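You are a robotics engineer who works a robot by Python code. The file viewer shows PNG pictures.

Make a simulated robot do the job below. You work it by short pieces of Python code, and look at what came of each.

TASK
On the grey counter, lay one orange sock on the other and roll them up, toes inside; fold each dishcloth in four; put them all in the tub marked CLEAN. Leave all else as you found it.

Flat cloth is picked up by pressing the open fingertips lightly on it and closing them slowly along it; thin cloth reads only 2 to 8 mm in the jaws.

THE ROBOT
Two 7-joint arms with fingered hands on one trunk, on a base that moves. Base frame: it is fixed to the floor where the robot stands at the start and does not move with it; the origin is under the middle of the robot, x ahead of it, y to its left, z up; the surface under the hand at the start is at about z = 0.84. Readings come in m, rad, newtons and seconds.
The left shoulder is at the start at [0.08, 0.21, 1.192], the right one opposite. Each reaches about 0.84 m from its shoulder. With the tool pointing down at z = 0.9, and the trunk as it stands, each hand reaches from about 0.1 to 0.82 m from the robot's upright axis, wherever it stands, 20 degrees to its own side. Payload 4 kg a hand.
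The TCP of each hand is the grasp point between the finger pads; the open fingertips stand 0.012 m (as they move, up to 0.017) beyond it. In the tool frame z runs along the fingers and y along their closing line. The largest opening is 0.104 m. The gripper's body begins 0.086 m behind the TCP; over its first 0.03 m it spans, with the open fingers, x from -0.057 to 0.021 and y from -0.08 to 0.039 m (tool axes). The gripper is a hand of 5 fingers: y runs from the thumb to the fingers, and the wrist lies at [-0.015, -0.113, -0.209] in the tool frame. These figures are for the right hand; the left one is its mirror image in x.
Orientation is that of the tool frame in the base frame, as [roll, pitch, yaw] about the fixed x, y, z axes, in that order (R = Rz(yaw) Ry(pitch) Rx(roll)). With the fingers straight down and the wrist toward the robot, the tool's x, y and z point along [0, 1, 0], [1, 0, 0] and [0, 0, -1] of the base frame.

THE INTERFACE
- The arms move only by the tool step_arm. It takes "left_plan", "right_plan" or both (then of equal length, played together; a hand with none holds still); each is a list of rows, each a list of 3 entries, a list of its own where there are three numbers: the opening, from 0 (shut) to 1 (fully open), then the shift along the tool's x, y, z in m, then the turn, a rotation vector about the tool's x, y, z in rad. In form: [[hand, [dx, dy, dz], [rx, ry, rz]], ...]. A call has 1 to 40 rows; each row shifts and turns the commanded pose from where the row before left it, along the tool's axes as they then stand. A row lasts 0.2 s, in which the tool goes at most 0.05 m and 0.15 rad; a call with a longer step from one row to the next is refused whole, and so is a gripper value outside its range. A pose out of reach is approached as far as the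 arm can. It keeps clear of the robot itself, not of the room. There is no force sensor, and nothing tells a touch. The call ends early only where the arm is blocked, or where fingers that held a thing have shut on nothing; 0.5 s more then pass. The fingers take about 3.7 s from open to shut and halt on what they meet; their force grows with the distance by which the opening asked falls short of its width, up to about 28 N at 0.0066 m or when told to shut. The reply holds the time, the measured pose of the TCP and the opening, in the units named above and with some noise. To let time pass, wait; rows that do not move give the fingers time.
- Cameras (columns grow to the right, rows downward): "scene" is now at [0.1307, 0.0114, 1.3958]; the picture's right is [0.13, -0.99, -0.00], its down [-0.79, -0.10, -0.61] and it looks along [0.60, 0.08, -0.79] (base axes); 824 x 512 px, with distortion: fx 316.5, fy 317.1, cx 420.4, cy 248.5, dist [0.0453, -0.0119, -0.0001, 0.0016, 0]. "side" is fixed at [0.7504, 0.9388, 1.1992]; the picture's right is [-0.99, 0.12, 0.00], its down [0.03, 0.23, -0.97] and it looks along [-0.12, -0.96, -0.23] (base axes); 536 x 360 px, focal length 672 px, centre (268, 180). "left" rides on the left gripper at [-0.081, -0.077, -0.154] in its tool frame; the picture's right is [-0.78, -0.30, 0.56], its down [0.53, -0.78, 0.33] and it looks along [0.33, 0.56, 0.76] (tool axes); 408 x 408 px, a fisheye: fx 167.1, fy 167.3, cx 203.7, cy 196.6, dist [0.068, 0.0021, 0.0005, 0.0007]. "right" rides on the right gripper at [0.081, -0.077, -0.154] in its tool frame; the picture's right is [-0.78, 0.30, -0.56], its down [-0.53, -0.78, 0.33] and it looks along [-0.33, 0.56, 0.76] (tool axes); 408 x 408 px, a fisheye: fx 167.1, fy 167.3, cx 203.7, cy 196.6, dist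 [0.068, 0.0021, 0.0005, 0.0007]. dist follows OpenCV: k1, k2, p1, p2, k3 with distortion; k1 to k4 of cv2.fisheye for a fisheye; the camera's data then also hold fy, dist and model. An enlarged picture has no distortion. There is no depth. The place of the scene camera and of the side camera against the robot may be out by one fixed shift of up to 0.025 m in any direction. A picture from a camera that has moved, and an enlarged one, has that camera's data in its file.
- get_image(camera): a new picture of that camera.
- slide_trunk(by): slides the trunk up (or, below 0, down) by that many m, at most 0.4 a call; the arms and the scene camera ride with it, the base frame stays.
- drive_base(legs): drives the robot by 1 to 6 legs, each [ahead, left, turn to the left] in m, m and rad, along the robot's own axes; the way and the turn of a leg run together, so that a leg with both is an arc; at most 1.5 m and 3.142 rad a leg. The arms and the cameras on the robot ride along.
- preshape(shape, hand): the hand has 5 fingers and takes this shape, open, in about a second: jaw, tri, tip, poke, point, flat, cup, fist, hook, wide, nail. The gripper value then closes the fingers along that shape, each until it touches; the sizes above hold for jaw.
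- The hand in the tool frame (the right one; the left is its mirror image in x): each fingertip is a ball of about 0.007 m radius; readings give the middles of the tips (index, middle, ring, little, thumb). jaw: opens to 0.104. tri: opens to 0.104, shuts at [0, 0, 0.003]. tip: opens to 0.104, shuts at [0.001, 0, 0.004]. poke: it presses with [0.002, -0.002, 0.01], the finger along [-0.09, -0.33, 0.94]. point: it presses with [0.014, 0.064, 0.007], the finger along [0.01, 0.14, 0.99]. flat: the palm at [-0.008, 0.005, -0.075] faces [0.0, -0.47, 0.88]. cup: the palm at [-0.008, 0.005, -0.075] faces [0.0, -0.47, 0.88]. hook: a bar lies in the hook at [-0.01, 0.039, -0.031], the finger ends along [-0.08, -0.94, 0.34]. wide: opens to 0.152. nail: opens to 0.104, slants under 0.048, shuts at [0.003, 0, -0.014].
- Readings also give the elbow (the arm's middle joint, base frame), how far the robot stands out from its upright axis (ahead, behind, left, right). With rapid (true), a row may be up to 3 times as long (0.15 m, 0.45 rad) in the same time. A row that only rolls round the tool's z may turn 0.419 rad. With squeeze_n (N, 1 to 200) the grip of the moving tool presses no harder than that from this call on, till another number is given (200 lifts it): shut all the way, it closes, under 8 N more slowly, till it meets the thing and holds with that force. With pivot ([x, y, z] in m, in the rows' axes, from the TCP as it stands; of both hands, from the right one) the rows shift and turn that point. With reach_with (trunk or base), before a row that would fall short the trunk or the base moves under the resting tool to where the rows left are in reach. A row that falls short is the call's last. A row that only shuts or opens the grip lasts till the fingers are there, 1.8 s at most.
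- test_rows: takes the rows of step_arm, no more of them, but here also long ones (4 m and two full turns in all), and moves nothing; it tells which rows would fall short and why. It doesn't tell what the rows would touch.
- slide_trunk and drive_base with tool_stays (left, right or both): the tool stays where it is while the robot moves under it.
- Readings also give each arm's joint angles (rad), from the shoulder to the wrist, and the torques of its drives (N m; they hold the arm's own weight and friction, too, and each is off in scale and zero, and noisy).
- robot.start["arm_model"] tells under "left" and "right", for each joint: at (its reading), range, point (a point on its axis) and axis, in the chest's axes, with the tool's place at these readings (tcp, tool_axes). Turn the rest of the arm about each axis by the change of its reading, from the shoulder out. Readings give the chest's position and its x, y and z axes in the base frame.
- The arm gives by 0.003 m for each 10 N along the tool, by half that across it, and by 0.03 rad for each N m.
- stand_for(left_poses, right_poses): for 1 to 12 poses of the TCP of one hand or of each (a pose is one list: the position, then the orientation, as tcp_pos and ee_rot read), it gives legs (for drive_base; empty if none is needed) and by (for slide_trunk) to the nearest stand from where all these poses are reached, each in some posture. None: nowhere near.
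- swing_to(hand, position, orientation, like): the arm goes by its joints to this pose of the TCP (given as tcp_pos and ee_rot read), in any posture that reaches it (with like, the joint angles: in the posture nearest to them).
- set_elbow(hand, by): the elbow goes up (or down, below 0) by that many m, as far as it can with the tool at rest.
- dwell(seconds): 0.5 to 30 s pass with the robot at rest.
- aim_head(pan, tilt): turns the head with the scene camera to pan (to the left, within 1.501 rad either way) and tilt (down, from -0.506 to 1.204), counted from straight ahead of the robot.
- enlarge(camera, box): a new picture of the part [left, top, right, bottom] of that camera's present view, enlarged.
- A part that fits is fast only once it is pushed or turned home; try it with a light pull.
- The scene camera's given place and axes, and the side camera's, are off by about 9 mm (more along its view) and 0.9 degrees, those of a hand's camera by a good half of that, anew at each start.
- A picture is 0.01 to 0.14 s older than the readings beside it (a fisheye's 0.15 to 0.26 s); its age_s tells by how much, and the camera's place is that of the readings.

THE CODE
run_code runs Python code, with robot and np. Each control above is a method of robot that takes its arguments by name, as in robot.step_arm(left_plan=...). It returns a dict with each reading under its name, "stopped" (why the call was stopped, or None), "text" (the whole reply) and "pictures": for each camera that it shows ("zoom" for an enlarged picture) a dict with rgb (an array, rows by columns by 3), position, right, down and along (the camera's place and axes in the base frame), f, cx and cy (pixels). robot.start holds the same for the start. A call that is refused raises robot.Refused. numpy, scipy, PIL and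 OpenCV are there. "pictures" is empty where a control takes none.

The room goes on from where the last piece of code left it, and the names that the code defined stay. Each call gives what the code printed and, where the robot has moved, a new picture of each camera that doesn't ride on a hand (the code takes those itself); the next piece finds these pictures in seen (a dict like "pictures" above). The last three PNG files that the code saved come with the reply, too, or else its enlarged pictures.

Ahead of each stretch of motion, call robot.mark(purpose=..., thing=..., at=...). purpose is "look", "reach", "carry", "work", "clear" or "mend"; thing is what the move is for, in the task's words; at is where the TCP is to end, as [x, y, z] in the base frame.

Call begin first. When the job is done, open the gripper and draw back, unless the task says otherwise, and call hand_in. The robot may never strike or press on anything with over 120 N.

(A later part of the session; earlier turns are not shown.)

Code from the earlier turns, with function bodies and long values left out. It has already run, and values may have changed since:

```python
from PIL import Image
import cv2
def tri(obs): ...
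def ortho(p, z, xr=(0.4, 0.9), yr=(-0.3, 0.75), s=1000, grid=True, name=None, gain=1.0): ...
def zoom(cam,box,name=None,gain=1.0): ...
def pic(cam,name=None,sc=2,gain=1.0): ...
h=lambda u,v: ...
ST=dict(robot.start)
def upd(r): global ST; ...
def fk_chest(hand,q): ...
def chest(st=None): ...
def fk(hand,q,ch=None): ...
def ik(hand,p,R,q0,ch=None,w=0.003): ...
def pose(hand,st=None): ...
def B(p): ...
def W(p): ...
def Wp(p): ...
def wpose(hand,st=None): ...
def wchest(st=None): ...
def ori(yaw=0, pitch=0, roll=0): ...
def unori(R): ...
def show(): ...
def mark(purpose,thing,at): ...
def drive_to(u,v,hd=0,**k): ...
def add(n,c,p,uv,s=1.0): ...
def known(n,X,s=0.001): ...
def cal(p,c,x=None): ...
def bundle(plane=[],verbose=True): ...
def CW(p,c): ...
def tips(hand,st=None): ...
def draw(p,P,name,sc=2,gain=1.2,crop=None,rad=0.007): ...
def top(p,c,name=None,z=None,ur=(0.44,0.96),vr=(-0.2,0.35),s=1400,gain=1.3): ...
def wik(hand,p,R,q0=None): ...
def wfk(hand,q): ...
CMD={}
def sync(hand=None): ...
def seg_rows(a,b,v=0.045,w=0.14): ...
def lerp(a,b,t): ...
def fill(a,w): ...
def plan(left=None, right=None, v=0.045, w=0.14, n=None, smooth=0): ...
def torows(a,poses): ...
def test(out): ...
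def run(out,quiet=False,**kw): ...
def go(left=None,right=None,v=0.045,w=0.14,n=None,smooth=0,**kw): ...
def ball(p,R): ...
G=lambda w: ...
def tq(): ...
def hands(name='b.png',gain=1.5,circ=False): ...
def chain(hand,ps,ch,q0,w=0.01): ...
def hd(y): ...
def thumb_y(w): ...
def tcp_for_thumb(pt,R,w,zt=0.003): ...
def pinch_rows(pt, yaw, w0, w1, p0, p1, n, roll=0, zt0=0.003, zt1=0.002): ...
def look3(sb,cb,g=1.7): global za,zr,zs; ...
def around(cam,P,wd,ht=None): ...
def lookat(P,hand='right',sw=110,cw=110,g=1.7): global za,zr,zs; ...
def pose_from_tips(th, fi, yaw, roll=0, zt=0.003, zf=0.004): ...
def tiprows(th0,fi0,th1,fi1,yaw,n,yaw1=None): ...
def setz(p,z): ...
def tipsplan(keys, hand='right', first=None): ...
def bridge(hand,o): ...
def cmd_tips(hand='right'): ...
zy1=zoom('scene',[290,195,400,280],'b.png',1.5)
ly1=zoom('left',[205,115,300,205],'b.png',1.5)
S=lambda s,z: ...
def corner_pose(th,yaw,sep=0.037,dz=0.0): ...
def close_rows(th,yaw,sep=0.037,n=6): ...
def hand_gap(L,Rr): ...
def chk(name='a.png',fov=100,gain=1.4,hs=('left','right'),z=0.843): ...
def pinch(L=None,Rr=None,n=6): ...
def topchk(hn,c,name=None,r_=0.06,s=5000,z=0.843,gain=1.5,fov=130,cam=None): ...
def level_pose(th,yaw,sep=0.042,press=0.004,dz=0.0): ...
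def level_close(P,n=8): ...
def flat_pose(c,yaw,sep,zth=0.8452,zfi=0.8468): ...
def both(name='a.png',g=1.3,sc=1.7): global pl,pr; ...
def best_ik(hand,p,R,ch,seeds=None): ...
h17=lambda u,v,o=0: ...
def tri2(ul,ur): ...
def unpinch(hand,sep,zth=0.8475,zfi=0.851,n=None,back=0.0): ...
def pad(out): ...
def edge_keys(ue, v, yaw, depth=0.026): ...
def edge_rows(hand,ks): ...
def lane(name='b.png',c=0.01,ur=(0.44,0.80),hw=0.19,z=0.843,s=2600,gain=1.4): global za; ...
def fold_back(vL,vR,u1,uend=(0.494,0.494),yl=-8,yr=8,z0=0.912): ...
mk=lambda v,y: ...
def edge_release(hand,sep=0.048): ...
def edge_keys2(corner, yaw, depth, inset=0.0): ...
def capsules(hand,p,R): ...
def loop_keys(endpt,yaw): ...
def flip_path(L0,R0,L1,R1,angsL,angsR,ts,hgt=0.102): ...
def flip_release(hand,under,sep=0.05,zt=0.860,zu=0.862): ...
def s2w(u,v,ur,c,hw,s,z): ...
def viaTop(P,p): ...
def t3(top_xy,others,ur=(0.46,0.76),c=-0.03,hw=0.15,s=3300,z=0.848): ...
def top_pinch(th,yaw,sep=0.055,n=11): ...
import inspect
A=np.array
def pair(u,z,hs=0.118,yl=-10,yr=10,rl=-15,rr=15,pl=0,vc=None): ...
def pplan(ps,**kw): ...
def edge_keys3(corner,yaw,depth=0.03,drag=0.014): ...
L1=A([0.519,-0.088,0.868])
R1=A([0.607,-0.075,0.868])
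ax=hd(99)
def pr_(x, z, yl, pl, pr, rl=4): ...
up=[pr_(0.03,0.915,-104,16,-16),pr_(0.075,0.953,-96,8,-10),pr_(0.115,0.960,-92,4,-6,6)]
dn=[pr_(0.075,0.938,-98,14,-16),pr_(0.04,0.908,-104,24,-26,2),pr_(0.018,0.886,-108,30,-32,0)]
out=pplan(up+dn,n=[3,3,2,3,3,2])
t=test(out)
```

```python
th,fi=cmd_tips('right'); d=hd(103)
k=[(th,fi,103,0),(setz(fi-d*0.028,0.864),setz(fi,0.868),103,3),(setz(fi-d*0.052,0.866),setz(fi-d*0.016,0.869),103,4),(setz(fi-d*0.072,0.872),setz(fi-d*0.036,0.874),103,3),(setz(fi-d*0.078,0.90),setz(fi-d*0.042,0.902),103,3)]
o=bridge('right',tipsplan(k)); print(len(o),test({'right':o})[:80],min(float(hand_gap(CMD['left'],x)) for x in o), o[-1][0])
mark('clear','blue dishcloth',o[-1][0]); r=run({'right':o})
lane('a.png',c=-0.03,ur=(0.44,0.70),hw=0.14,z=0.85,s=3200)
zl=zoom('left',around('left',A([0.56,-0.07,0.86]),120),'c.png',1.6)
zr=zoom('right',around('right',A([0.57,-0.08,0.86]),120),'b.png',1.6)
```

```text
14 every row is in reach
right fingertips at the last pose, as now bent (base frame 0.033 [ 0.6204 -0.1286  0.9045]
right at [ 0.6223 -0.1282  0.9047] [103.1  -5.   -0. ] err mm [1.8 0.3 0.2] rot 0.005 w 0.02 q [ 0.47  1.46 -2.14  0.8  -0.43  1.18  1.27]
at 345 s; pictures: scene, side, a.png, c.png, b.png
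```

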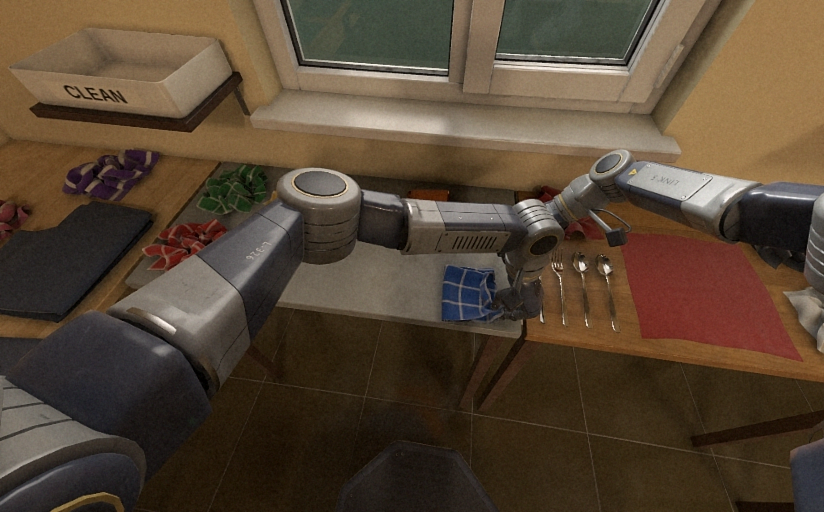

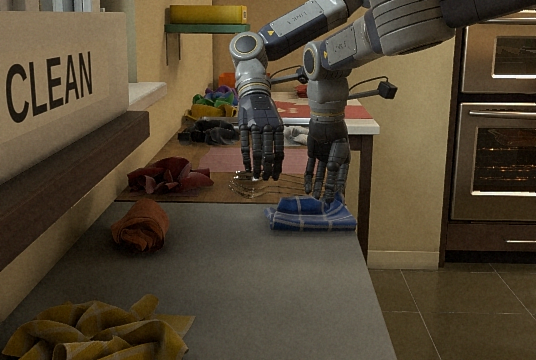

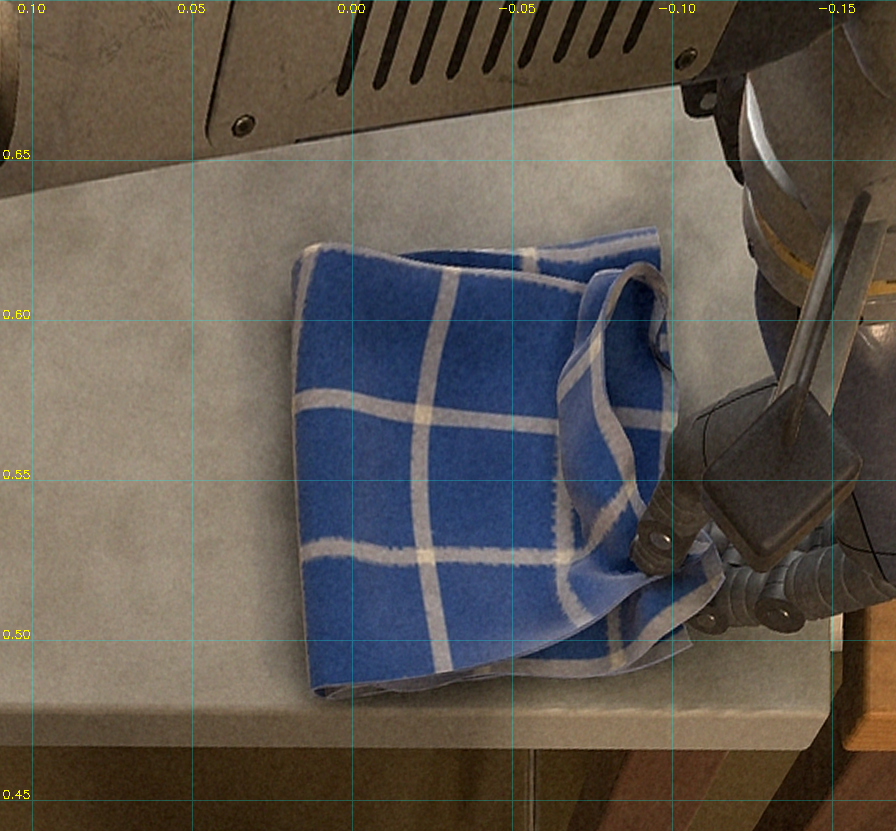

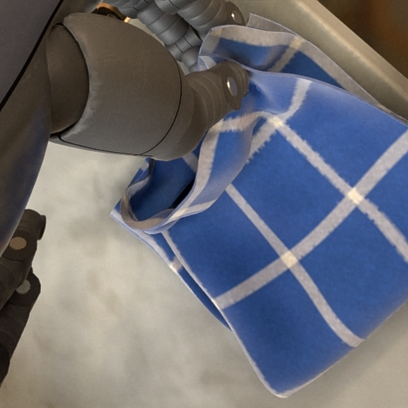

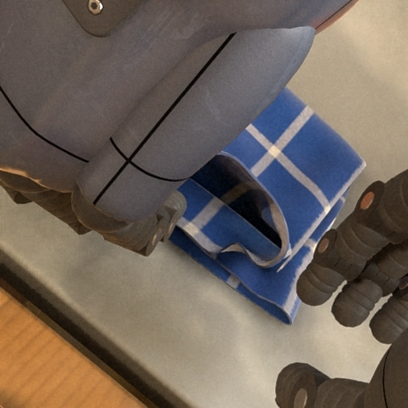

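```python
th,fi=cmd_tips('left'); d=hd(-110)
k=[(th,fi,-106,0),(setz(th,0.866),setz(th+d*0.027,0.863),-108,3),(setz(th+d*0.004,0.861),setz(th+d*0.046,0.863),-110,4),(setz(th+d*0.016,0.8595),setz(th+d*0.058,0.866),-110,3),(setz(th+d*0.020,0.885),setz(th+d*0.062,0.89),-110,3),(setz(th+d*0.020,0.90),setz(th+d*0.062,0.905),-110,1)]
o=bridge('left',tipsplan(k)); print(len(o),test({'left':o})[:80],min(float(hand_gap(x,CMD['right'])) for x in o), o[-1][0])
mark('clear','blue dishcloth',o[-1][0]); r=run({'left':o})
lane('a.png',c=-0.03,ur=(0.44,0.70),hw=0.14,z=0.85,s=3200)
zl=zoom('left',around('left',A([0.56,-0.07,0.86]),120),'c.png',1.6)
zr=zoom('right',around('right',A([0.57,-0.08,0.86]),120),'b.png',1.6)
```

```text
16 every row is in reach
left fingertips at the last pose, as now bent (base frame) 0.028 [ 0.5025 -0.1216  0.906 ]
left at [ 0.5022 -0.1213  0.9063] [-110.1   -8.5    0.1] err mm [-0.3  0.3  0.3] rot 0.007 w 0.0266 q [ 0.09  1.04 -1.41  1.09  1.75 -1.05 -1.17]
at 349 s; pictures: scene, side, a.png, c.png, b.png
```

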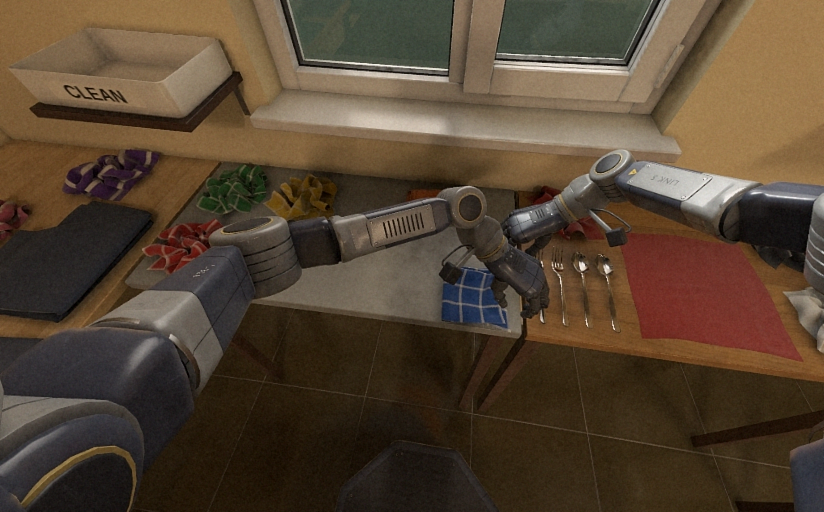

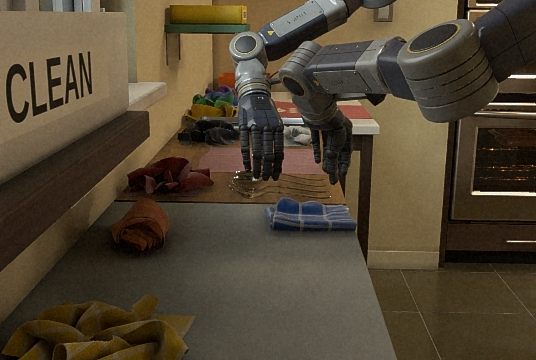

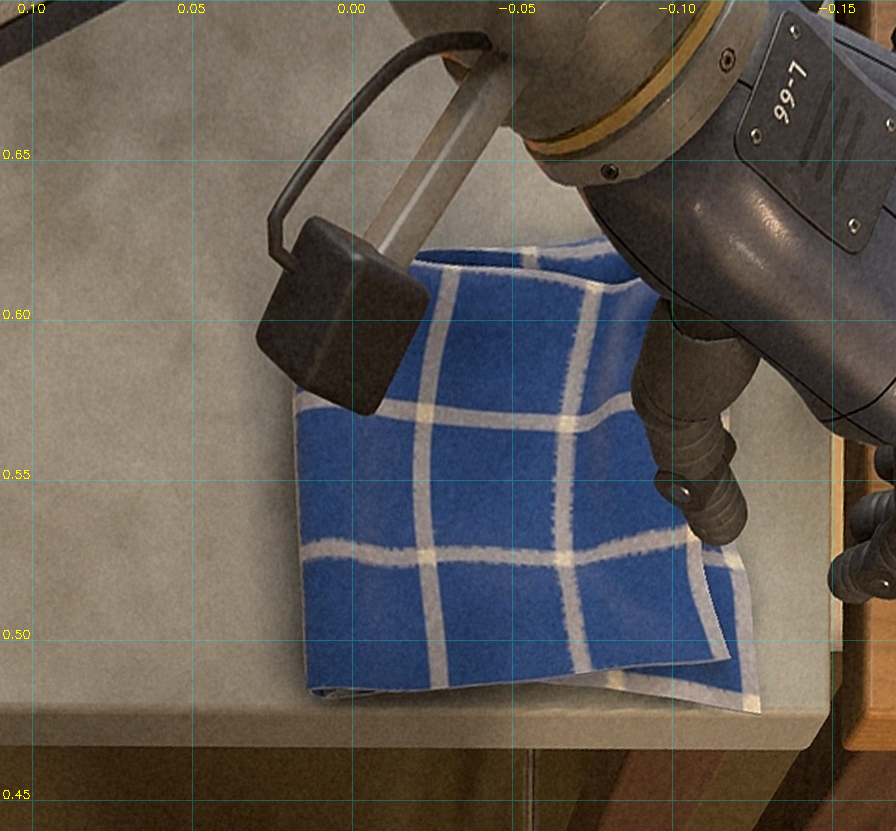

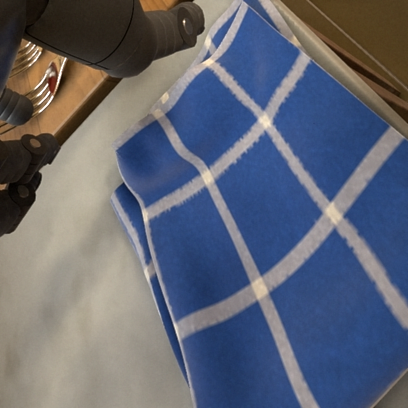

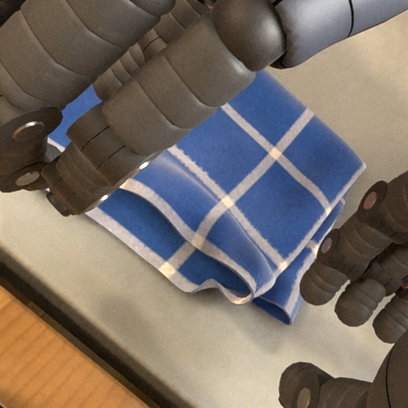

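```python
top(zy1,'scene','a.png',z=0.846,ur=(0.66,0.92),vr=(0.29,0.56),s=3400,gain=1.9)
Image.fromarray(np.clip(zy1['rgb']*1.9,0,255).astype(np.uint8)).save('b.png')
Image.fromarray(np.clip(cv2.resize(ly1['rgb'],None,fx=2,fy=2,interpolation=cv2.INTER_CUBIC)*1.5,0,255).astype(np.uint8)).save('c.png')
print(CW(zy1,'scene')['position'],CW(ly1,'left')['position'])
```

```text
[0.3137 0.1651 1.4661] [0.4913 0.4113 1.2227]
at 349 s; pictures: a.png, b.png, c.png
```

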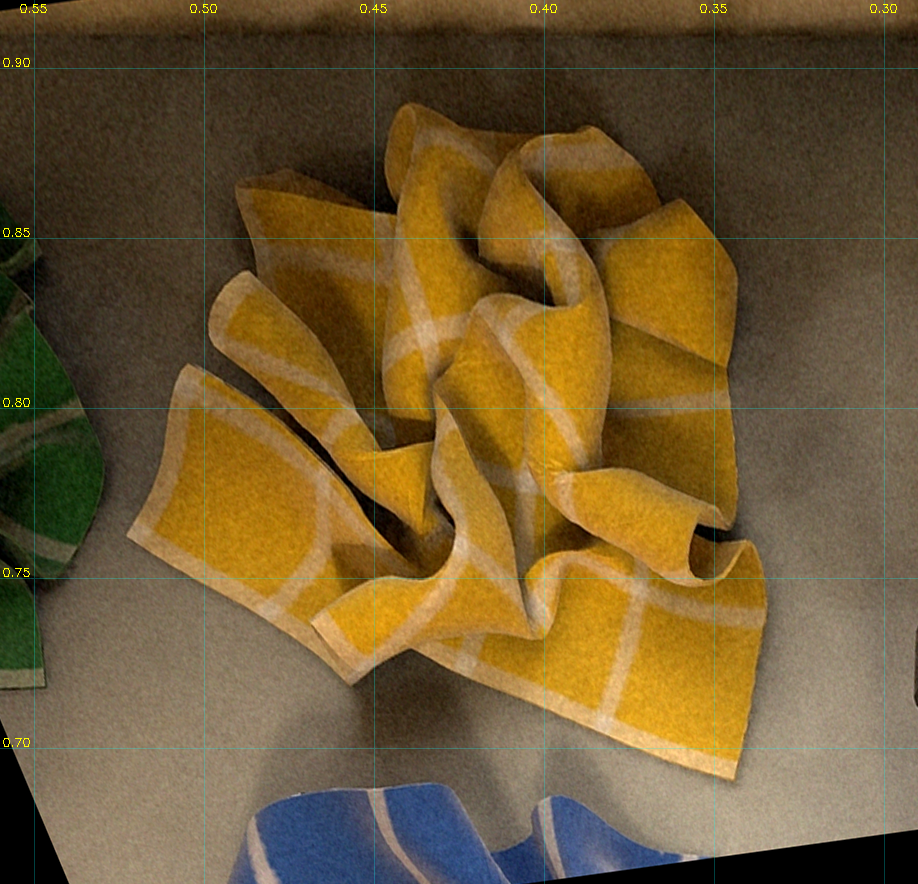

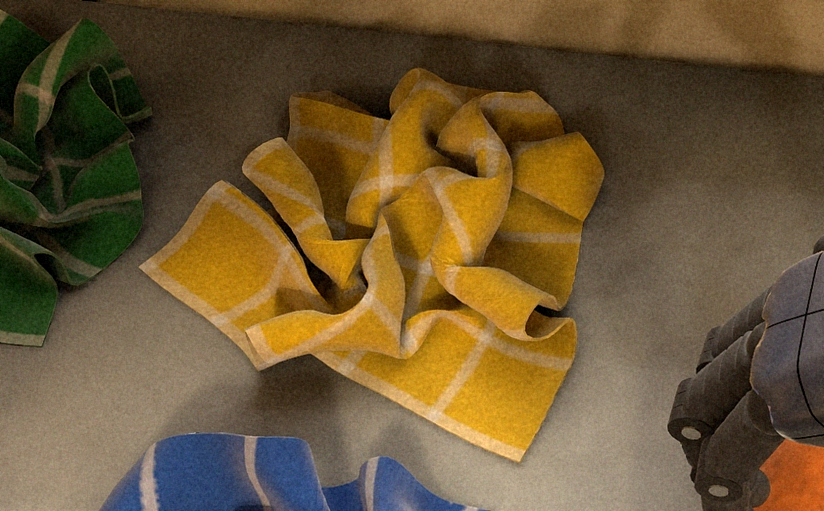

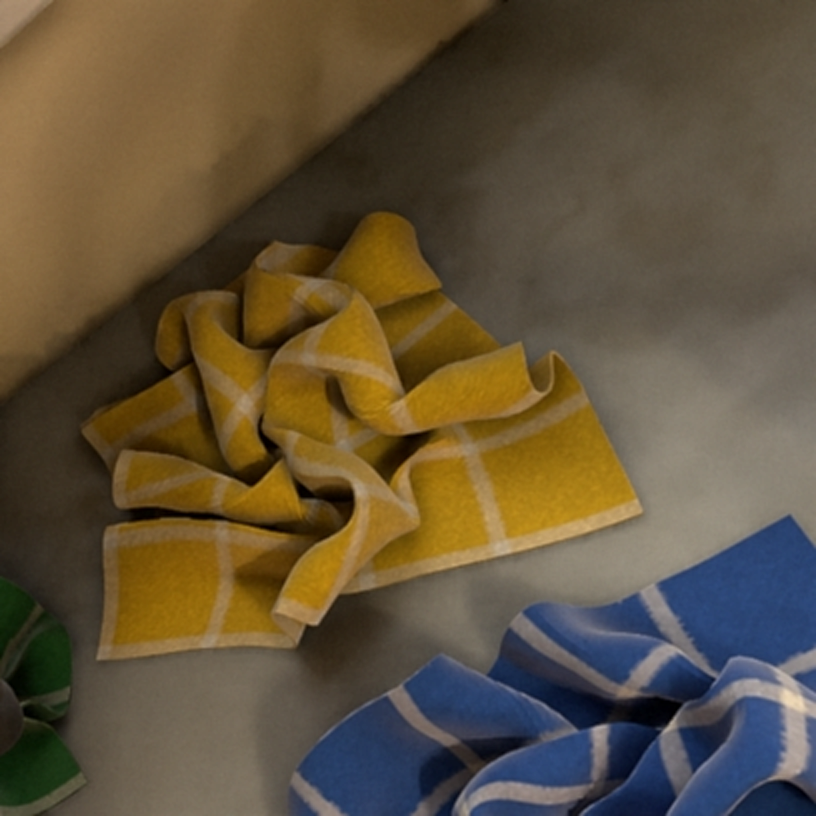

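```python
dv=0.208
out=plan(left=[(A([0.52,-0.07,0.955]),ori(-95,-4,0),G(0.035)),(A([0.68,0.485-dv,0.95]),ori(-20,12,8),G(0.04))],
         right=[(A([0.63,-0.125,0.955]),ori(95,0,0),G(0.03)),(A([0.655,0.335-dv-0.04,0.95]),ori(28,12,0),G(0.04))],smooth=2)
t=test(out); print(len(out['left']),t[:200],min(float(hand_gap(l,r)) for l,r in zip(out['left'],out['right'])))
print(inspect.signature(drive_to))
```

```text
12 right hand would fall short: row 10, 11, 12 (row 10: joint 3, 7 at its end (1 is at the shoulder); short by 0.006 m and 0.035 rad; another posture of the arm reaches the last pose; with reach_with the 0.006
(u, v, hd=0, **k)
at 349 s; pictures: scene, side
```

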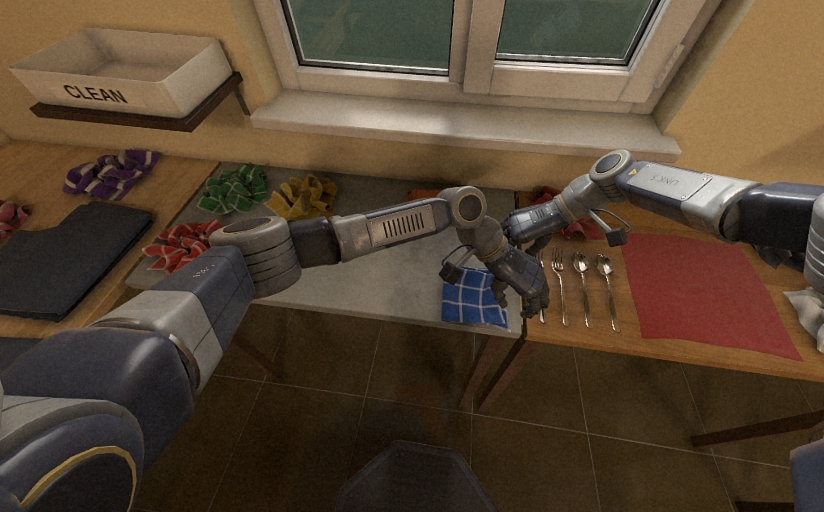

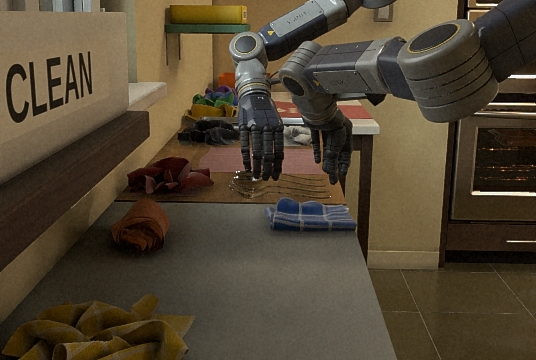

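```python
best=None
for mid in[(A([0.62,-0.05,0.945]),ori(55,0,-8)),(A([0.60,-0.06,0.94]),ori(50,0,0)),(A([0.62,-0.05,0.945]),ori(55,0,8)),(A([0.62,-0.08,0.945]),ori(45,-5,0)),(A([0.62,-0.05,0.945]),ori(55,0,15))]:
    out=plan(left=[(A([0.505,-0.06,0.955]),ori(-95,-6,3),G(0.035)),(A([0.58,0.15,0.955]),ori(-50,4,5),G(0.04)),(A([0.68,0.485-dv,0.95]),ori(-20,12,8),G(0.04))],
         right=[(A([0.635,-0.13,0.95]),ori(92,-4,0),G(0.03)),(*mid,G(0.035)),(A([0.655,0.335-dv-0.04,0.95]),ori(28,12,0),G(0.04))],smooth=2)
    t=test(out); g=[float(hand_gap(l,r)) for l,r in zip(out['left'],out['right'])]; print(len(out['left']),t[:110].replace('\n','|'),min(g),np.argmin(g))
    if t.startswith('every') and best is None: best=out
```

```text
12 right hand would fall short: row 9, 10, 11, 12 (row 9: joint 3, 7 at its end (1 is at the shoulder); short by  0.006 11
12 right hand would fall short: row 10, 11, 12 (row 10: joint 3, 7 at its end (1 is at the shoulder); short by 0. 0.006 11
12 right hand would fall short: row 11, 12 (row 11: joint 3, 7 at its end (1 is at the shoulder); short by 0.03 m 0.006 11
12 right hand would fall short: row 10, 11, 12 (row 10: joint 3, 7 at its end (1 is at the shoulder); short by 0. 0.006 11
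12 right hand would fall short: row 11, 12 (row 11: joint 3, 7 at its end (1 is at the shoulder); short by 0.02 m 0.006 11
at 349 s; pictures: scene, side
```

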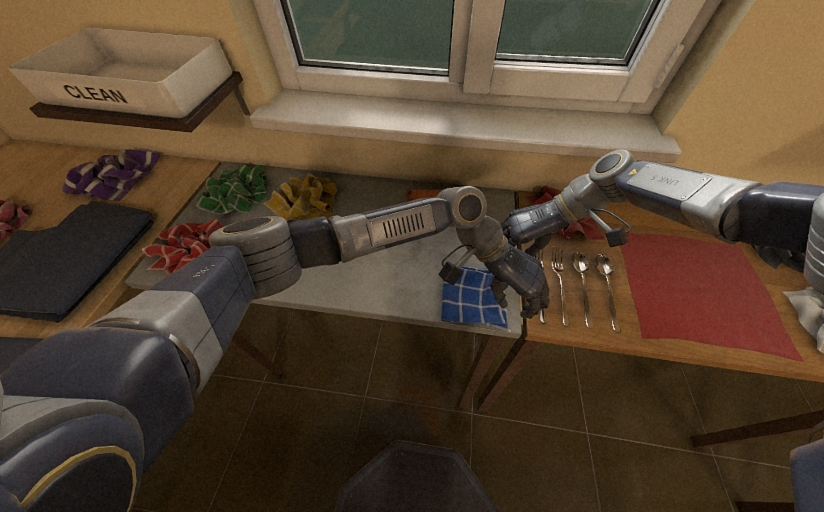

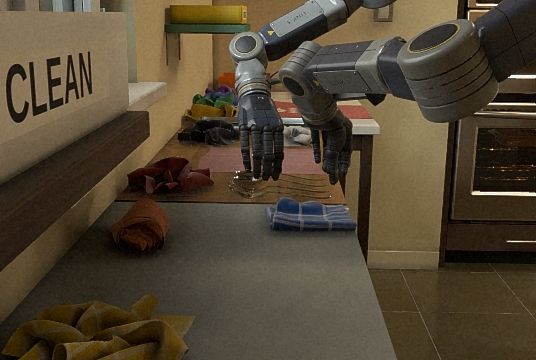

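```python
Lfin=(A([0.68,0.49-dv,0.95]),ori(-25,10,3),G(0.04)); Rfin=(A([0.66,0.32-dv,0.95]),ori(50,10,5),G(0.04))
print(hand_gap(Lfin,Rfin))
best=None
for mid in[(A([0.62,-0.05,0.945]),ori(65,0,r_)) for r_ in(0,15,25)]+[(A([0.56,-0.07,0.94]),ori(y_,0,r_)) for y_ in(55,35) for r_ in(0,12)]:
    out=plan(left=[(A([0.505,-0.06,0.955]),ori(-95,-6,3),G(0.035)),(A([0.58,0.15,0.955]),ori(-50,4,3),G(0.04)),Lfin],
         right=[(A([0.63,-0.13,0.95]),ori(92,-4,0),G(0.03)),(*mid,G(0.035)),Rfin],smooth=2)
    t=test(out); g=[float(hand_gap(l,r)) for l,r in zip(out['left'],out['right'])]; print(mid[0],unori(mid[1]).round(),len(out['left']),t[:110].replace('\n','|'),min(g),np.argmin(g))
    if t.startswith('every') and best is None: best=out
print(best_ik('right',Rfin[0],Rfin[1],wchest()))
```

```text
0.053
[ 0.62  -0.05   0.945] [65.  0.  0.] 12 every row is in reach|left fingertips at the last pose, as now bent (base frame): [[0.726, 0.166, 0.942], [0.7 0.038 2
[ 0.62  -0.05   0.945] [65.  0. 15.] 12 every row is in reach|left fingertips at the last pose, as now bent (base frame): [[0.726, 0.166, 0.942], [0.7 0.04 2
[ 0.62  -0.05   0.945] [65.  0. 25.] 12 every row is in reach|left fingertips at the last pose, as now bent (base frame): [[0.726, 0.166, 0.942], [0.7 0.041 2
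[ 0.56 -0.07  0.94] [55.  0.  0.] 13 every row is in reach|left fingertips at the last pose, as now bent (base frame): [[0.726, 0.166, 0.942], [0.7 0.032 2
[ 0.56 -0.07  0.94] [55.  0. 12.] 13 every row is in reach|left fingertips at the last pose, as now bent (base frame): [[0.726, 0.166, 0.942], [0.7 0.033 2
[ 0.56 -0.07  0.94] [35.  0.  0.] 15 right hand would fall short: row 9, 10 (row 9: the arm would meet the robot's body; short by 0.012 m and 0.122 0.035 2
[ 0.56 -0.07  0.94] [35.  0. 12.] 15 every row is in reach|left fingertips at the last pose, as now bent (base frame): [[0.726, 0.166, 0.942], [0.7 0.036 2
(0.00011581067391293678, array([-0.0496,  1.2882, -1.3663,  0.7861,  1.338 , -1.0446, -0.053 ]), np.float64(0.7512152966354986))
at 349 s; pictures: scene, side
```

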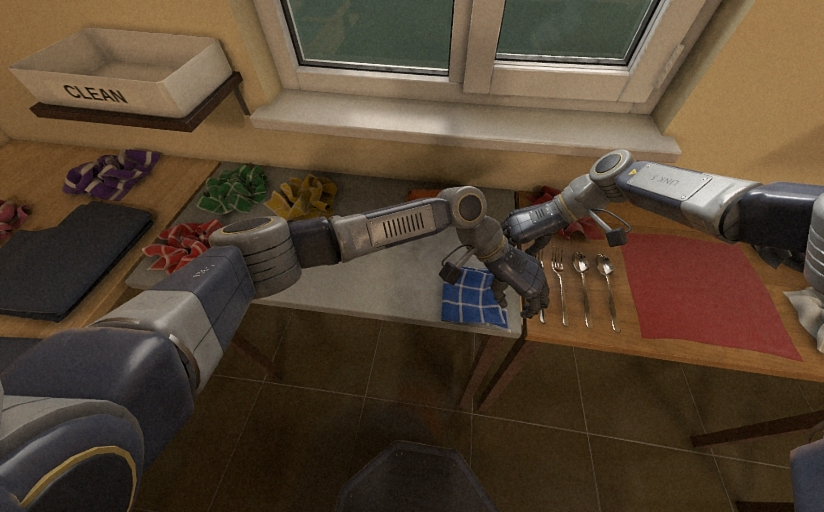

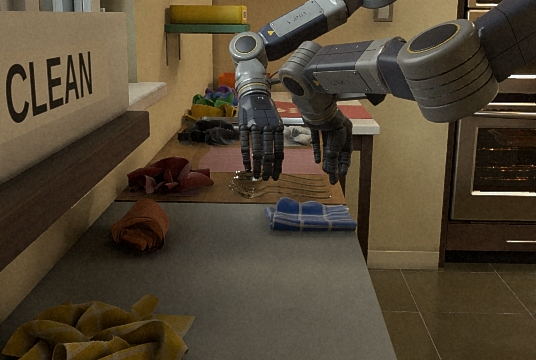

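```python
best=None
for mid in[(A([0.62,-0.05,0.945]),ori(65,0,r_)) for r_ in(0,15,25)]+[(A([0.56,-0.07,0.94]),ori(55,0,r_)) for r_ in(0,12)]:
    Lw=[(A([0.505,-0.06,0.955]),ori(-95,-6,3),G(0.035)),(A([0.58,0.15,0.955]),ori(-50,4,3),G(0.04)),Lfin]
    Rw=[(A([0.63,-0.13,0.95]),ori(92,-4,0),G(0.03)),(*mid,G(0.035)),Rfin]
    out=plan(left=Lw,right=Rw,smooth=2)
    o2=plan(right=Rw+[(A([0.50,-0.12,0.86]),ori(25,0,0),0),(A([0.45,-0.15,1.08]),ori(5,0,10),0)])
    t=test(o2); print(mid[0],unori(mid[1]).round(),len(o2['right']),t[:110].replace('\n','|'))
    if t.startswith('every') and best is None: best=out
```

```text
[ 0.62  -0.05   0.945] [65.  0.  0.] 23 right hand would fall short: row 11, 12, 13, 14, 15, 16, 17, 20, 21, 22, 23 (row 11: the arm would meet the ot
[ 0.62  -0.05   0.945] [65.  0. 15.] 23 right hand would fall short: row 11, 12, 13, 14, 15, 16, 17, 20, 21, 22, 23 (row 11: the arm would meet the ot
[ 0.62  -0.05   0.945] [65.  0. 25.] 24 right hand would fall short: row 12, 13, 14, 15, 16, 17, 18, 21, 22, 23, 24 (row 12: the arm would meet the ot
[ 0.56 -0.07  0.94] [55.  0.  0.] 25 right hand would fall short: row 7, 8, 9, 10, 11, 12, 24, 25 (row 7: the arm would meet the other arm; short b
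[ 0.56 -0.07  0.94] [55.  0. 12.] 25 right hand would fall short: row 8, 9, 10, 11, 12, 24, 25 (row 8: the arm would meet the other arm; short by 0
at 349 s; pictures: scene, side
```

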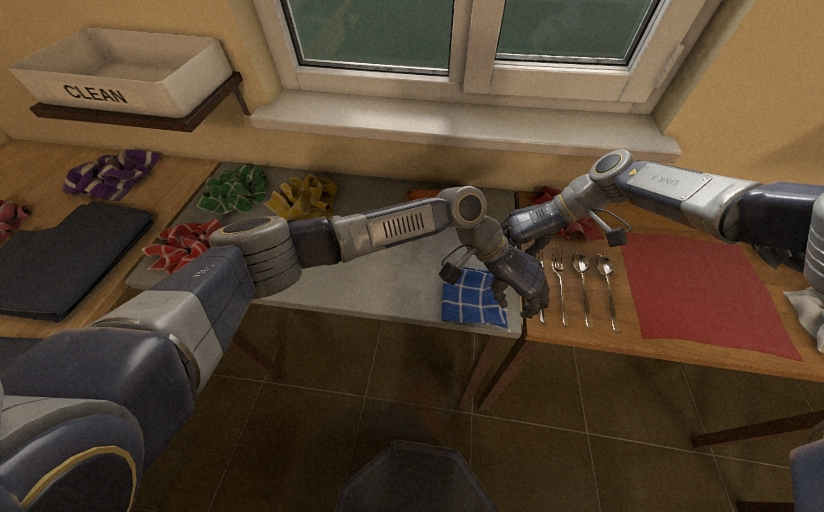

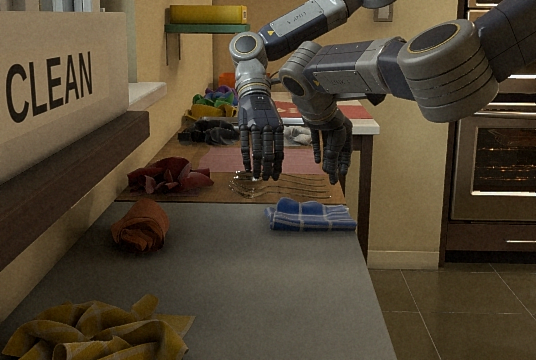

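```python
best=None
for mid in[(A([0.62,-0.05,0.945]),ori(65,0,r_)) for r_ in(0,15,25)]+[(A([0.56,-0.07,0.94]),ori(55,0,r_)) for r_ in(0,12)]:
    Lw=[(A([0.505,-0.06,0.955]),ori(-95,-6,3),G(0.035)),(A([0.58,0.15,0.955]),ori(-50,4,3),G(0.04)),Lfin]
    Rw=[(A([0.63,-0.13,0.95]),ori(92,-4,0),G(0.03)),(*mid,G(0.035)),Rfin]
    out=plan(left=Lw,right=Rw,smooth=2)
    o2=plan(left=Lw+[(A([0.50,0.1,0.86]),ori(-25,0,0),0),(A([0.45,0.08,1.08]),ori(-5,0,-10),0)],right=Rw+[(A([0.50,-0.12,0.86]),ori(25,0,0),0),(A([0.45,-0.15,1.08]),ori(5,0,10),0)])
    t=test(o2); print(mid[0],unori(mid[1]).round(),len(o2['right']),t[:160].replace('\n','|'))
    if t.startswith('every') and best is None: best=out
```

```text
[ 0.62  -0.05   0.945] [65.  0.  0.] 25 right hand would fall short: row 14, 15, 16, 17, 18, 19, 21, 22, 23, 24, 25 (row 14: joint 3, 7 at its end (1 is at the shoulder); short by 0.022 m and 0.052 ra
[ 0.62  -0.05   0.945] [65.  0. 15.] 25 right hand would fall short: row 14, 15, 16, 17, 18, 19, 21, 22, 23, 24, 25 (row 14: joint 3, 7 at its end (1 is at the shoulder); short by 0.022 m and 0.052 ra
[ 0.62  -0.05   0.945] [65.  0. 25.] 25 right hand would fall short: row 14, 15, 16, 17, 18, 19, 21, 22, 23, 24, 25 (row 14: joint 3, 7 at its end (1 is at the shoulder); short by 0.022 m and 0.052 ra
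[ 0.56 -0.07  0.94] [55.  0.  0.] 26 right hand would fall short: row 15, 16, 17, 18, 19, 20, 22, 23, 24, 25, 26 (row 15: joint 3, 7 at its end (1 is at the shoulder); short by 0.022 m and 0.052 ra
[ 0.56 -0.07  0.94] [55.  0. 12.] 26 right hand would fall short: row 15, 16, 17, 18, 19, 20, 22, 23, 24, 25, 26 (row 15: joint 3, 7 at its end (1 is at the shoulder); short by 0.022 m and 0.052 ra
at 349 s; pictures: scene, side
```

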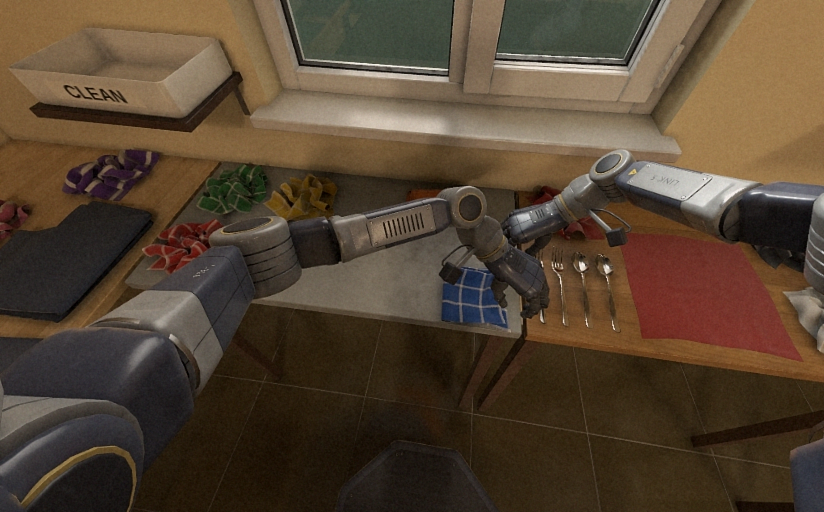

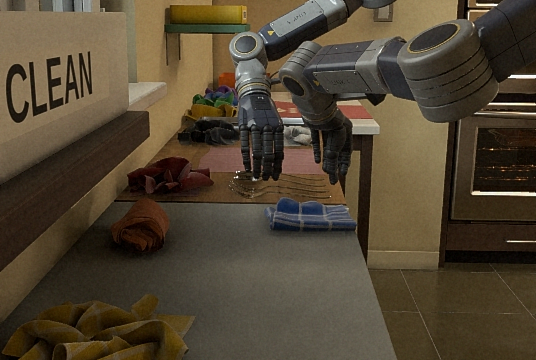

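```python
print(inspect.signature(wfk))
q0=A(ST['right_joint angles']); q1=best_ik('right',Rfin[0],Rfin[1],wchest())[1]
q1b=wik('right',Rfin[0],Rfin[1],A([0.1,1.5,-1.8,1.0,1.3,-0.6,0.3])); print(q1,q1b)
for t_ in np.linspace(0,1,9):
    p,R=wfk('right',q0+(q1-q0)*t_)[:2]; print(round(t_,2),p.round(3),unori(R).round())
```

```text
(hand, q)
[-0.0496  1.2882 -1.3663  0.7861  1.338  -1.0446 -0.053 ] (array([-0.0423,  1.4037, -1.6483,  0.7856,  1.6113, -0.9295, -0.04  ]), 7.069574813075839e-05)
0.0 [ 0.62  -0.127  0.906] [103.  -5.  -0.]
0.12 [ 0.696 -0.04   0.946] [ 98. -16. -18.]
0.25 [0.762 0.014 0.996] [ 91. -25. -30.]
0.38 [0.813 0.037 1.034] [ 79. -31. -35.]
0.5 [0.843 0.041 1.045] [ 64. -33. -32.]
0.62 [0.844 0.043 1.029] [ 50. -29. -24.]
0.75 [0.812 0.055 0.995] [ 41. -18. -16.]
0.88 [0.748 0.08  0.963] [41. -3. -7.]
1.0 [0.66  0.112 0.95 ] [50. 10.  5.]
at 349 s; pictures: none, as the robot has not moved
```

```python
def jpath(hand,qa,qb,n,g):
    pa,Ra=wfk(hand,qa)[:2]; off=CMD[hand][0]-pa
    return [(wfk(hand,qa+(qb-qa)*t_)[0]+off*(1-t_),wfk(hand,qa+(qb-qa)*t_)[1],g) for t_ in np.linspace(0,1,n+1)[1:]]
best=None
for pm,ym,rm in[([0.60,-0.04,0.96],35,0),([0.58,-0.08,0.96],25,0),([0.62,0.0,0.96],40,0),([0.56,-0.10,0.96],15,0),([0.62,-0.02,0.97],35,-10),([0.6,-0.04,0.96],25,10)]:
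    qm=wik('right',A(pm),ori(ym,0,rm),A([0.5,1.55,-2.15,1.5,0.45,-0.5,1.4]))[0]
    Rw=jpath('right',q0,qm,4,G(0.035))+[Rfin]
    Lw=[(A([0.50,-0.08,0.945]),ori(-100,-6,3),G(0.03)),(A([0.50,0.02,0.955]),ori(-85,-4,3),G(0.035)),(A([0.54,0.13,0.955]),ori(-62,0,3),G(0.035)),(A([0.60,0.21,0.955]),ori(-42,4,3),G(0.04)),Lfin]
    out=plan(left=Lw,right=Rw,smooth=1)
    o2=plan(left=Lw+[(A([0.50,0.1,0.86]),ori(-25,0,0),0),(A([0.47,0.08,1.08]),ori(-5,0,-10),0)],right=Rw+[(A([0.50,-0.12,0.86]),ori(25,0,0),0),(A([0.47,-0.15,1.08]),ori(5,0,10),0)])
    t=test(o2); print(pm,ym,qm.round(2),len(out['right']),t[:120].replace('\n','|'),min(float(hand_gap(l,r)) for l,r in zip(out['left'],out['right'])),[ (x[0].round(2).tolist(),unori(x[1]).round().tolist()) for x in Rw[:3]])
    if t.startswith('every') and best is None: best=out
```

```text
[0.6, -0.04, 0.96] 35 [ 0.39  1.87 -2.31  1.64  1.11 -0.34  1.09] 17 every row is in reach|left fingertips at the last pose, as now bent (base frame): [[0.494, 0.001, 1.076], [0.499, 0.017, 0.041 [([0.66, -0.04, 0.96], [91.0, -17.0, -9.0]), ([0.68, 0.01, 1.0], [73.0, -23.0, -8.0]), ([0.66, 0.0, 0.99], [52.0, -17.0, -2.0])]
[0.58, -0.08, 0.96] 25 [ 0.55  1.82 -2.21  1.78  0.88 -0.52  1.32] 18 every row is in reach|left fingertips at the last pose, as now bent (base frame): [[0.494, 0.001, 1.076], [0.499, 0.017, 0.043 [([0.66, -0.05, 0.95], [88.0, -16.0, -8.0]), ([0.67, -0.01, 0.99], [67.0, -22.0, -6.0]), ([0.65, -0.03, 0.99], [44.0, -16.0, 1.0])]
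[0.62, 0.0, 0.96] 40 [ 0.4   1.64 -2.03  1.49  1.27 -0.54  0.64] 17 every row is in reach|left fingertips at the last pose, as now bent (base frame): [[0.494, 0.001, 1.076], [0.499, 0.017, 0.03 [([0.68, -0.02, 0.97], [91.0, -21.0, -15.0]), ([0.72, 0.02, 1.01], [71.0, -29.0, -16.0]), ([0.71, 0.02, 1.0], [50.0, -22.0, -7.0])]
[0.56, -0.1, 0.96] 15 [ 0.64  1.75 -2.14  1.89  0.76 -0.73  1.49] 21 every row is in reach|left fingertips at the last pose, as now bent (base frame): [[0.494, 0.001, 1.077], [0.499, 0.017, 0.037 [([0.66, -0.05, 0.95], [85.0, -16.0, -8.0]), ([0.67, -0.02, 0.98], [60.0, -22.0, -4.0]), ([0.64, -0.04, 0.98], [35.0, -16.0, 3.0])]
[0.62, -0.02, 0.97] 35 [ 0.32  1.78 -2.15  1.6   1.01 -0.63  1.04] 16 every row is in reach|left fingertips at the last pose, as now bent (base frame): [[0.495, 0.001, 1.076], [0.499, 0.017, 0.026 [([0.68, -0.02, 0.96], [90.0, -17.0, -13.0]), ([0.7, 0.02, 1.0], [72.0, -23.0, -14.0]), ([0.69, 0.02, 1.0], [51.0, -18.0, -10.0])]
[0.6, -0.04, 0.96] 25 [ 0.49  1.78 -2.22  1.63  1.16 -0.35  1.16] 17 every row is in reach|left fingertips at the last pose, as now bent (base frame): [[0.494, 0.001, 1.076], [0.499, 0.017, 0.043 [([0.66, -0.04, 0.96], [88.0, -19.0, -8.0]), ([0.68, 0.0, 1.0], [66.0, -26.0, -3.0]), ([0.67, -0.0, 1.0], [42.0, -20.0, 7.0])]
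at 349 s; pictures: scene, side
```

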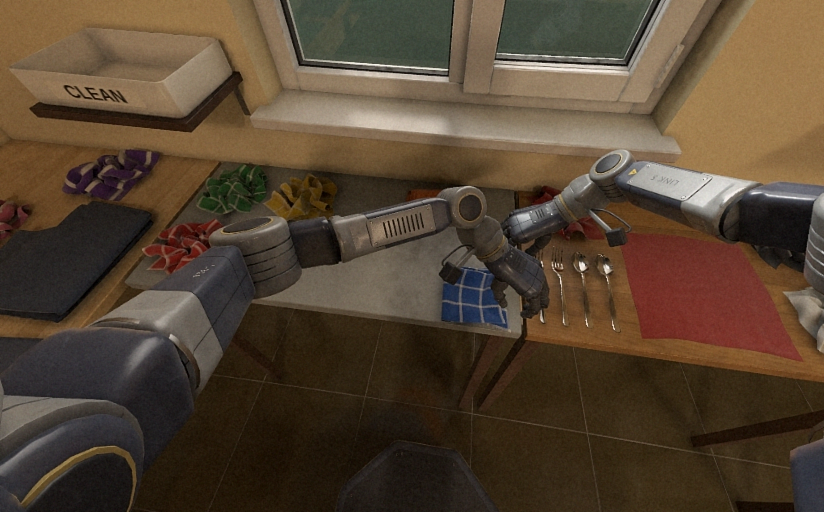

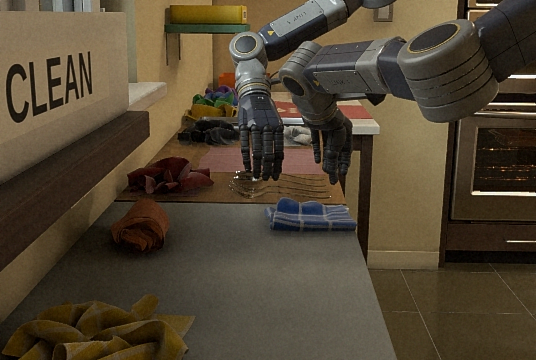

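```python
Lw=[(A([0.50,-0.05,0.95]),ori(-96,-6,3),G(0.03)),(A([0.53,0.10,0.955]),ori(-68,0,3),G(0.035)),(A([0.60,0.22,0.955]),ori(-42,4,3),G(0.04)),Lfin]
Rw=[(A([0.66,-0.06,0.955]),ori(91,-17,-9),G(0.035)),(A([0.68,0.0,0.985]),ori(70,-23,-9),G(0.035)),(A([0.675,0.05,0.98]),ori(48,-16,-5),G(0.035)),Rfin]
o2=plan(left=Lw+[(A([0.50,0.1,0.86]),ori(-25,0,0),0),(A([0.47,0.08,1.08]),ori(-5,0,-10),0)],right=Rw+[(A([0.50,-0.12,0.86]),ori(25,0,0),0),(A([0.47,-0.15,1.08]),ori(5,0,10),0)])
t=test(o2); print(t[:120])
out=plan(left=Lw,right=Rw,smooth=1) if t.startswith('every') else best
print(len(out['left']),min(float(hand_gap(l,r)) for l,r in zip(out['left'],out['right'])))
mark('reach','yellow dishcloth',Rfin[0]+A([0,dv,0])); r=run(out)
if not r['stopped']:
    drive_to(0.078,0.225); sync('left'); sync('right'); show()
    P=A([0.76,0.43,0.85])
    za=zoom('scene',around('scene',P,130),'a.png',1.9)
    zl=zoom('left',around('left',P,170),'b.png',1.5)
    zr=zoom('right',around('right',P,170),'c.png',1.5)
```

```text
right hand would fall short: row 17, 18, 19, 20, 21, 22, 24, 25, 26, 27 (row 17: joint 3, 7 at its end (1 is at the shou
17 0.041
left at [0.6806 0.2829 0.9494] [-25.2   9.9   3. ] err mm [ 0.6  0.9 -0.6] rot 0.004 w 0.0397 q [ 0.82  1.3  -1.53  1.2   1.27 -1.03 -0.06]
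right at [0.6625 0.1122 0.9502] [50.1  9.7  5. ] err mm [2.5 0.2 0.2] rot 0.006 w 0.0382 q [-0.04  1.45 -1.74  0.8   1.7  -0.88 -0.04]
left [0.6801 0.4928 0.9489] [-25.1   9.8   3. ] w 0.0397 q [ 0.82  1.3  -1.52  1.2   1.27 -1.03 -0.06] elb [0.34 0.66 1.19]
right [0.6623 0.3221 0.95  ] [50.2  9.8  4.9] w 0.0382 q [-0.04  1.45 -1.74  0.8   1.7  -0.88 -0.04] elb [0.45 0.01 1.24]
base [0.074 0.223] 0.004 chest z 1.2722 t 357.3 stopped None
at 357 s; pictures: scene, side, a.png, b.png, c.png
```

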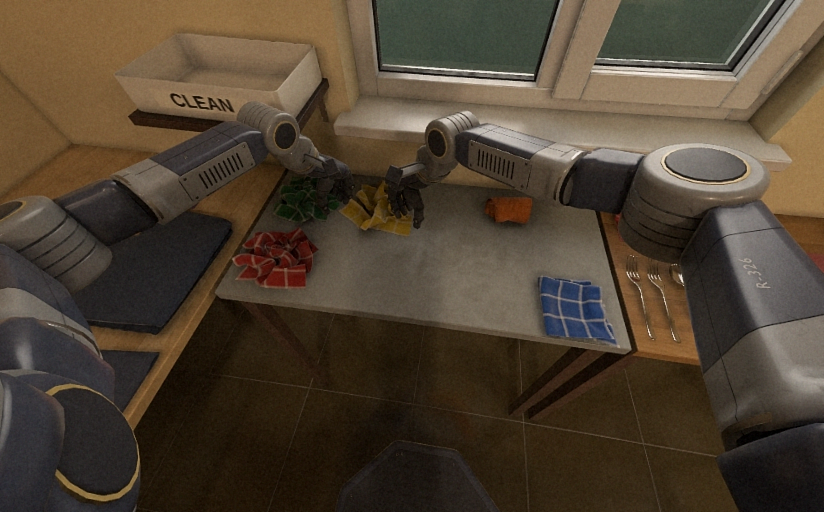

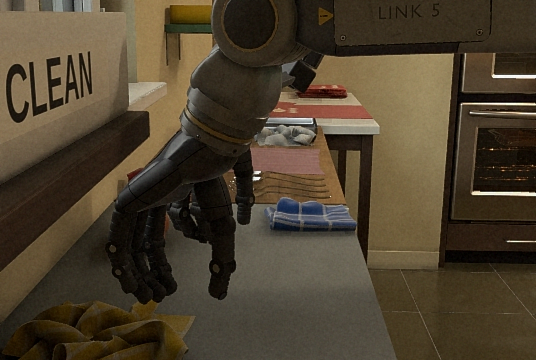

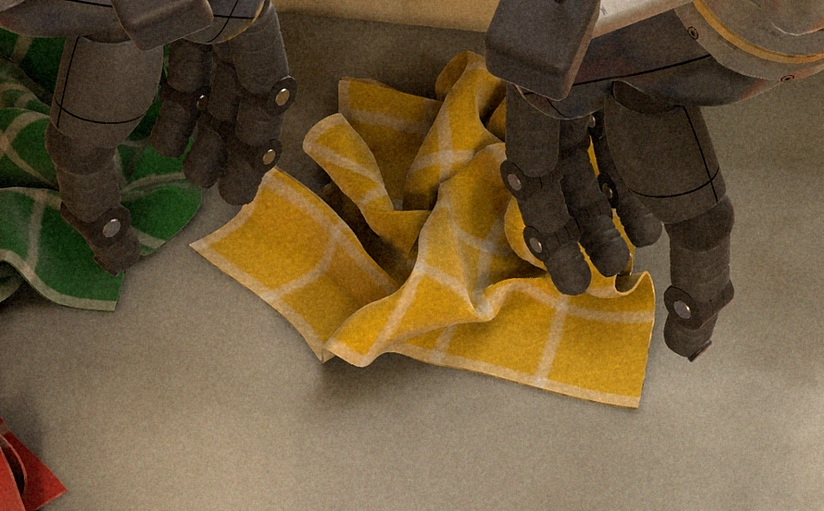

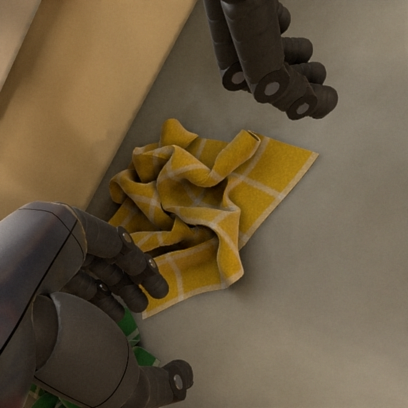

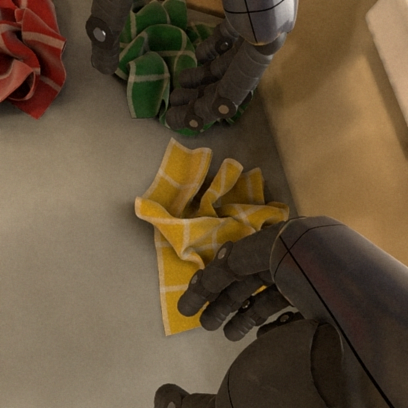

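```python
ca,cl,cr=CW(za,'scene'),CW(zl,'left'),CW(zr,'right')
def t3_(a=None,l=None,r=None):
    X,e=tri([(c,uv) for c,uv in((ca,a),(cl,l),(cr,r)) if uv is not None]); print(X.round(4),e); return X
YR=t3_((638,407),(319,154),(165,335)); YL=t3_((190,243),(143,318),(172,137))
t3_((540,388),(283,197)); t3_((656,320),(268,138)); t3_((563,305),(243,178))
t3_((272,302),(182,303),(157,175)); t3_((273,168),None,(210,150)); t3_((332,225),(172,262),(190,186))
top(za,'scene','a.png',z=0.844,ur=(0.66,0.84),vr=(0.31,0.56),s=4000,gain=1.9)
```

```text
[0.6997 0.3293 0.8404] [0.0032, 0.0021, 0.0031]
[0.7515 0.5257 0.8546] [0.0027, 0.0025, 0.0027]
[0.7063 0.3688 0.8366] [0.0019, 0.0019]
[0.7488 0.3274 0.8367] [0.0019, 0.0019]
[0.7489 0.3673 0.8385] [0.0028, 0.0028]
[0.7325 0.4908 0.8413] [0.0054, 0.0053, 0.0011]
[0.7613 0.484  0.8956] [0.0024, 0.0024]
[0.7467 0.4619 0.8736] [0.0043, 0.0048, 0.0006]
at 357 s; pictures: a.png
```

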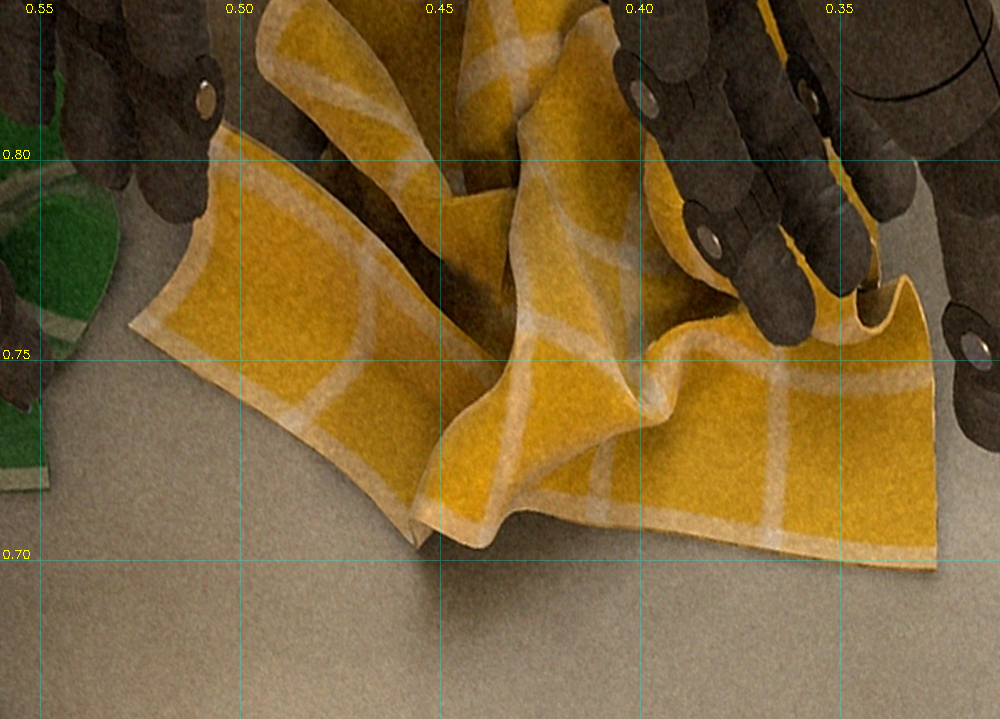

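```python
P=A([0.75,0.495,0.865])
za=zoom('scene',around('scene',P,70),'a.png',2.0)
zr=zoom('right',around('right',P,70),'b.png',1.8)
zs=zoom('side',around('side',P,200),'c.png',2.4)
zl=zoom('left',around('left',P,70))
```

```text
at 357 s; pictures: a.png, b.png, c.png
```

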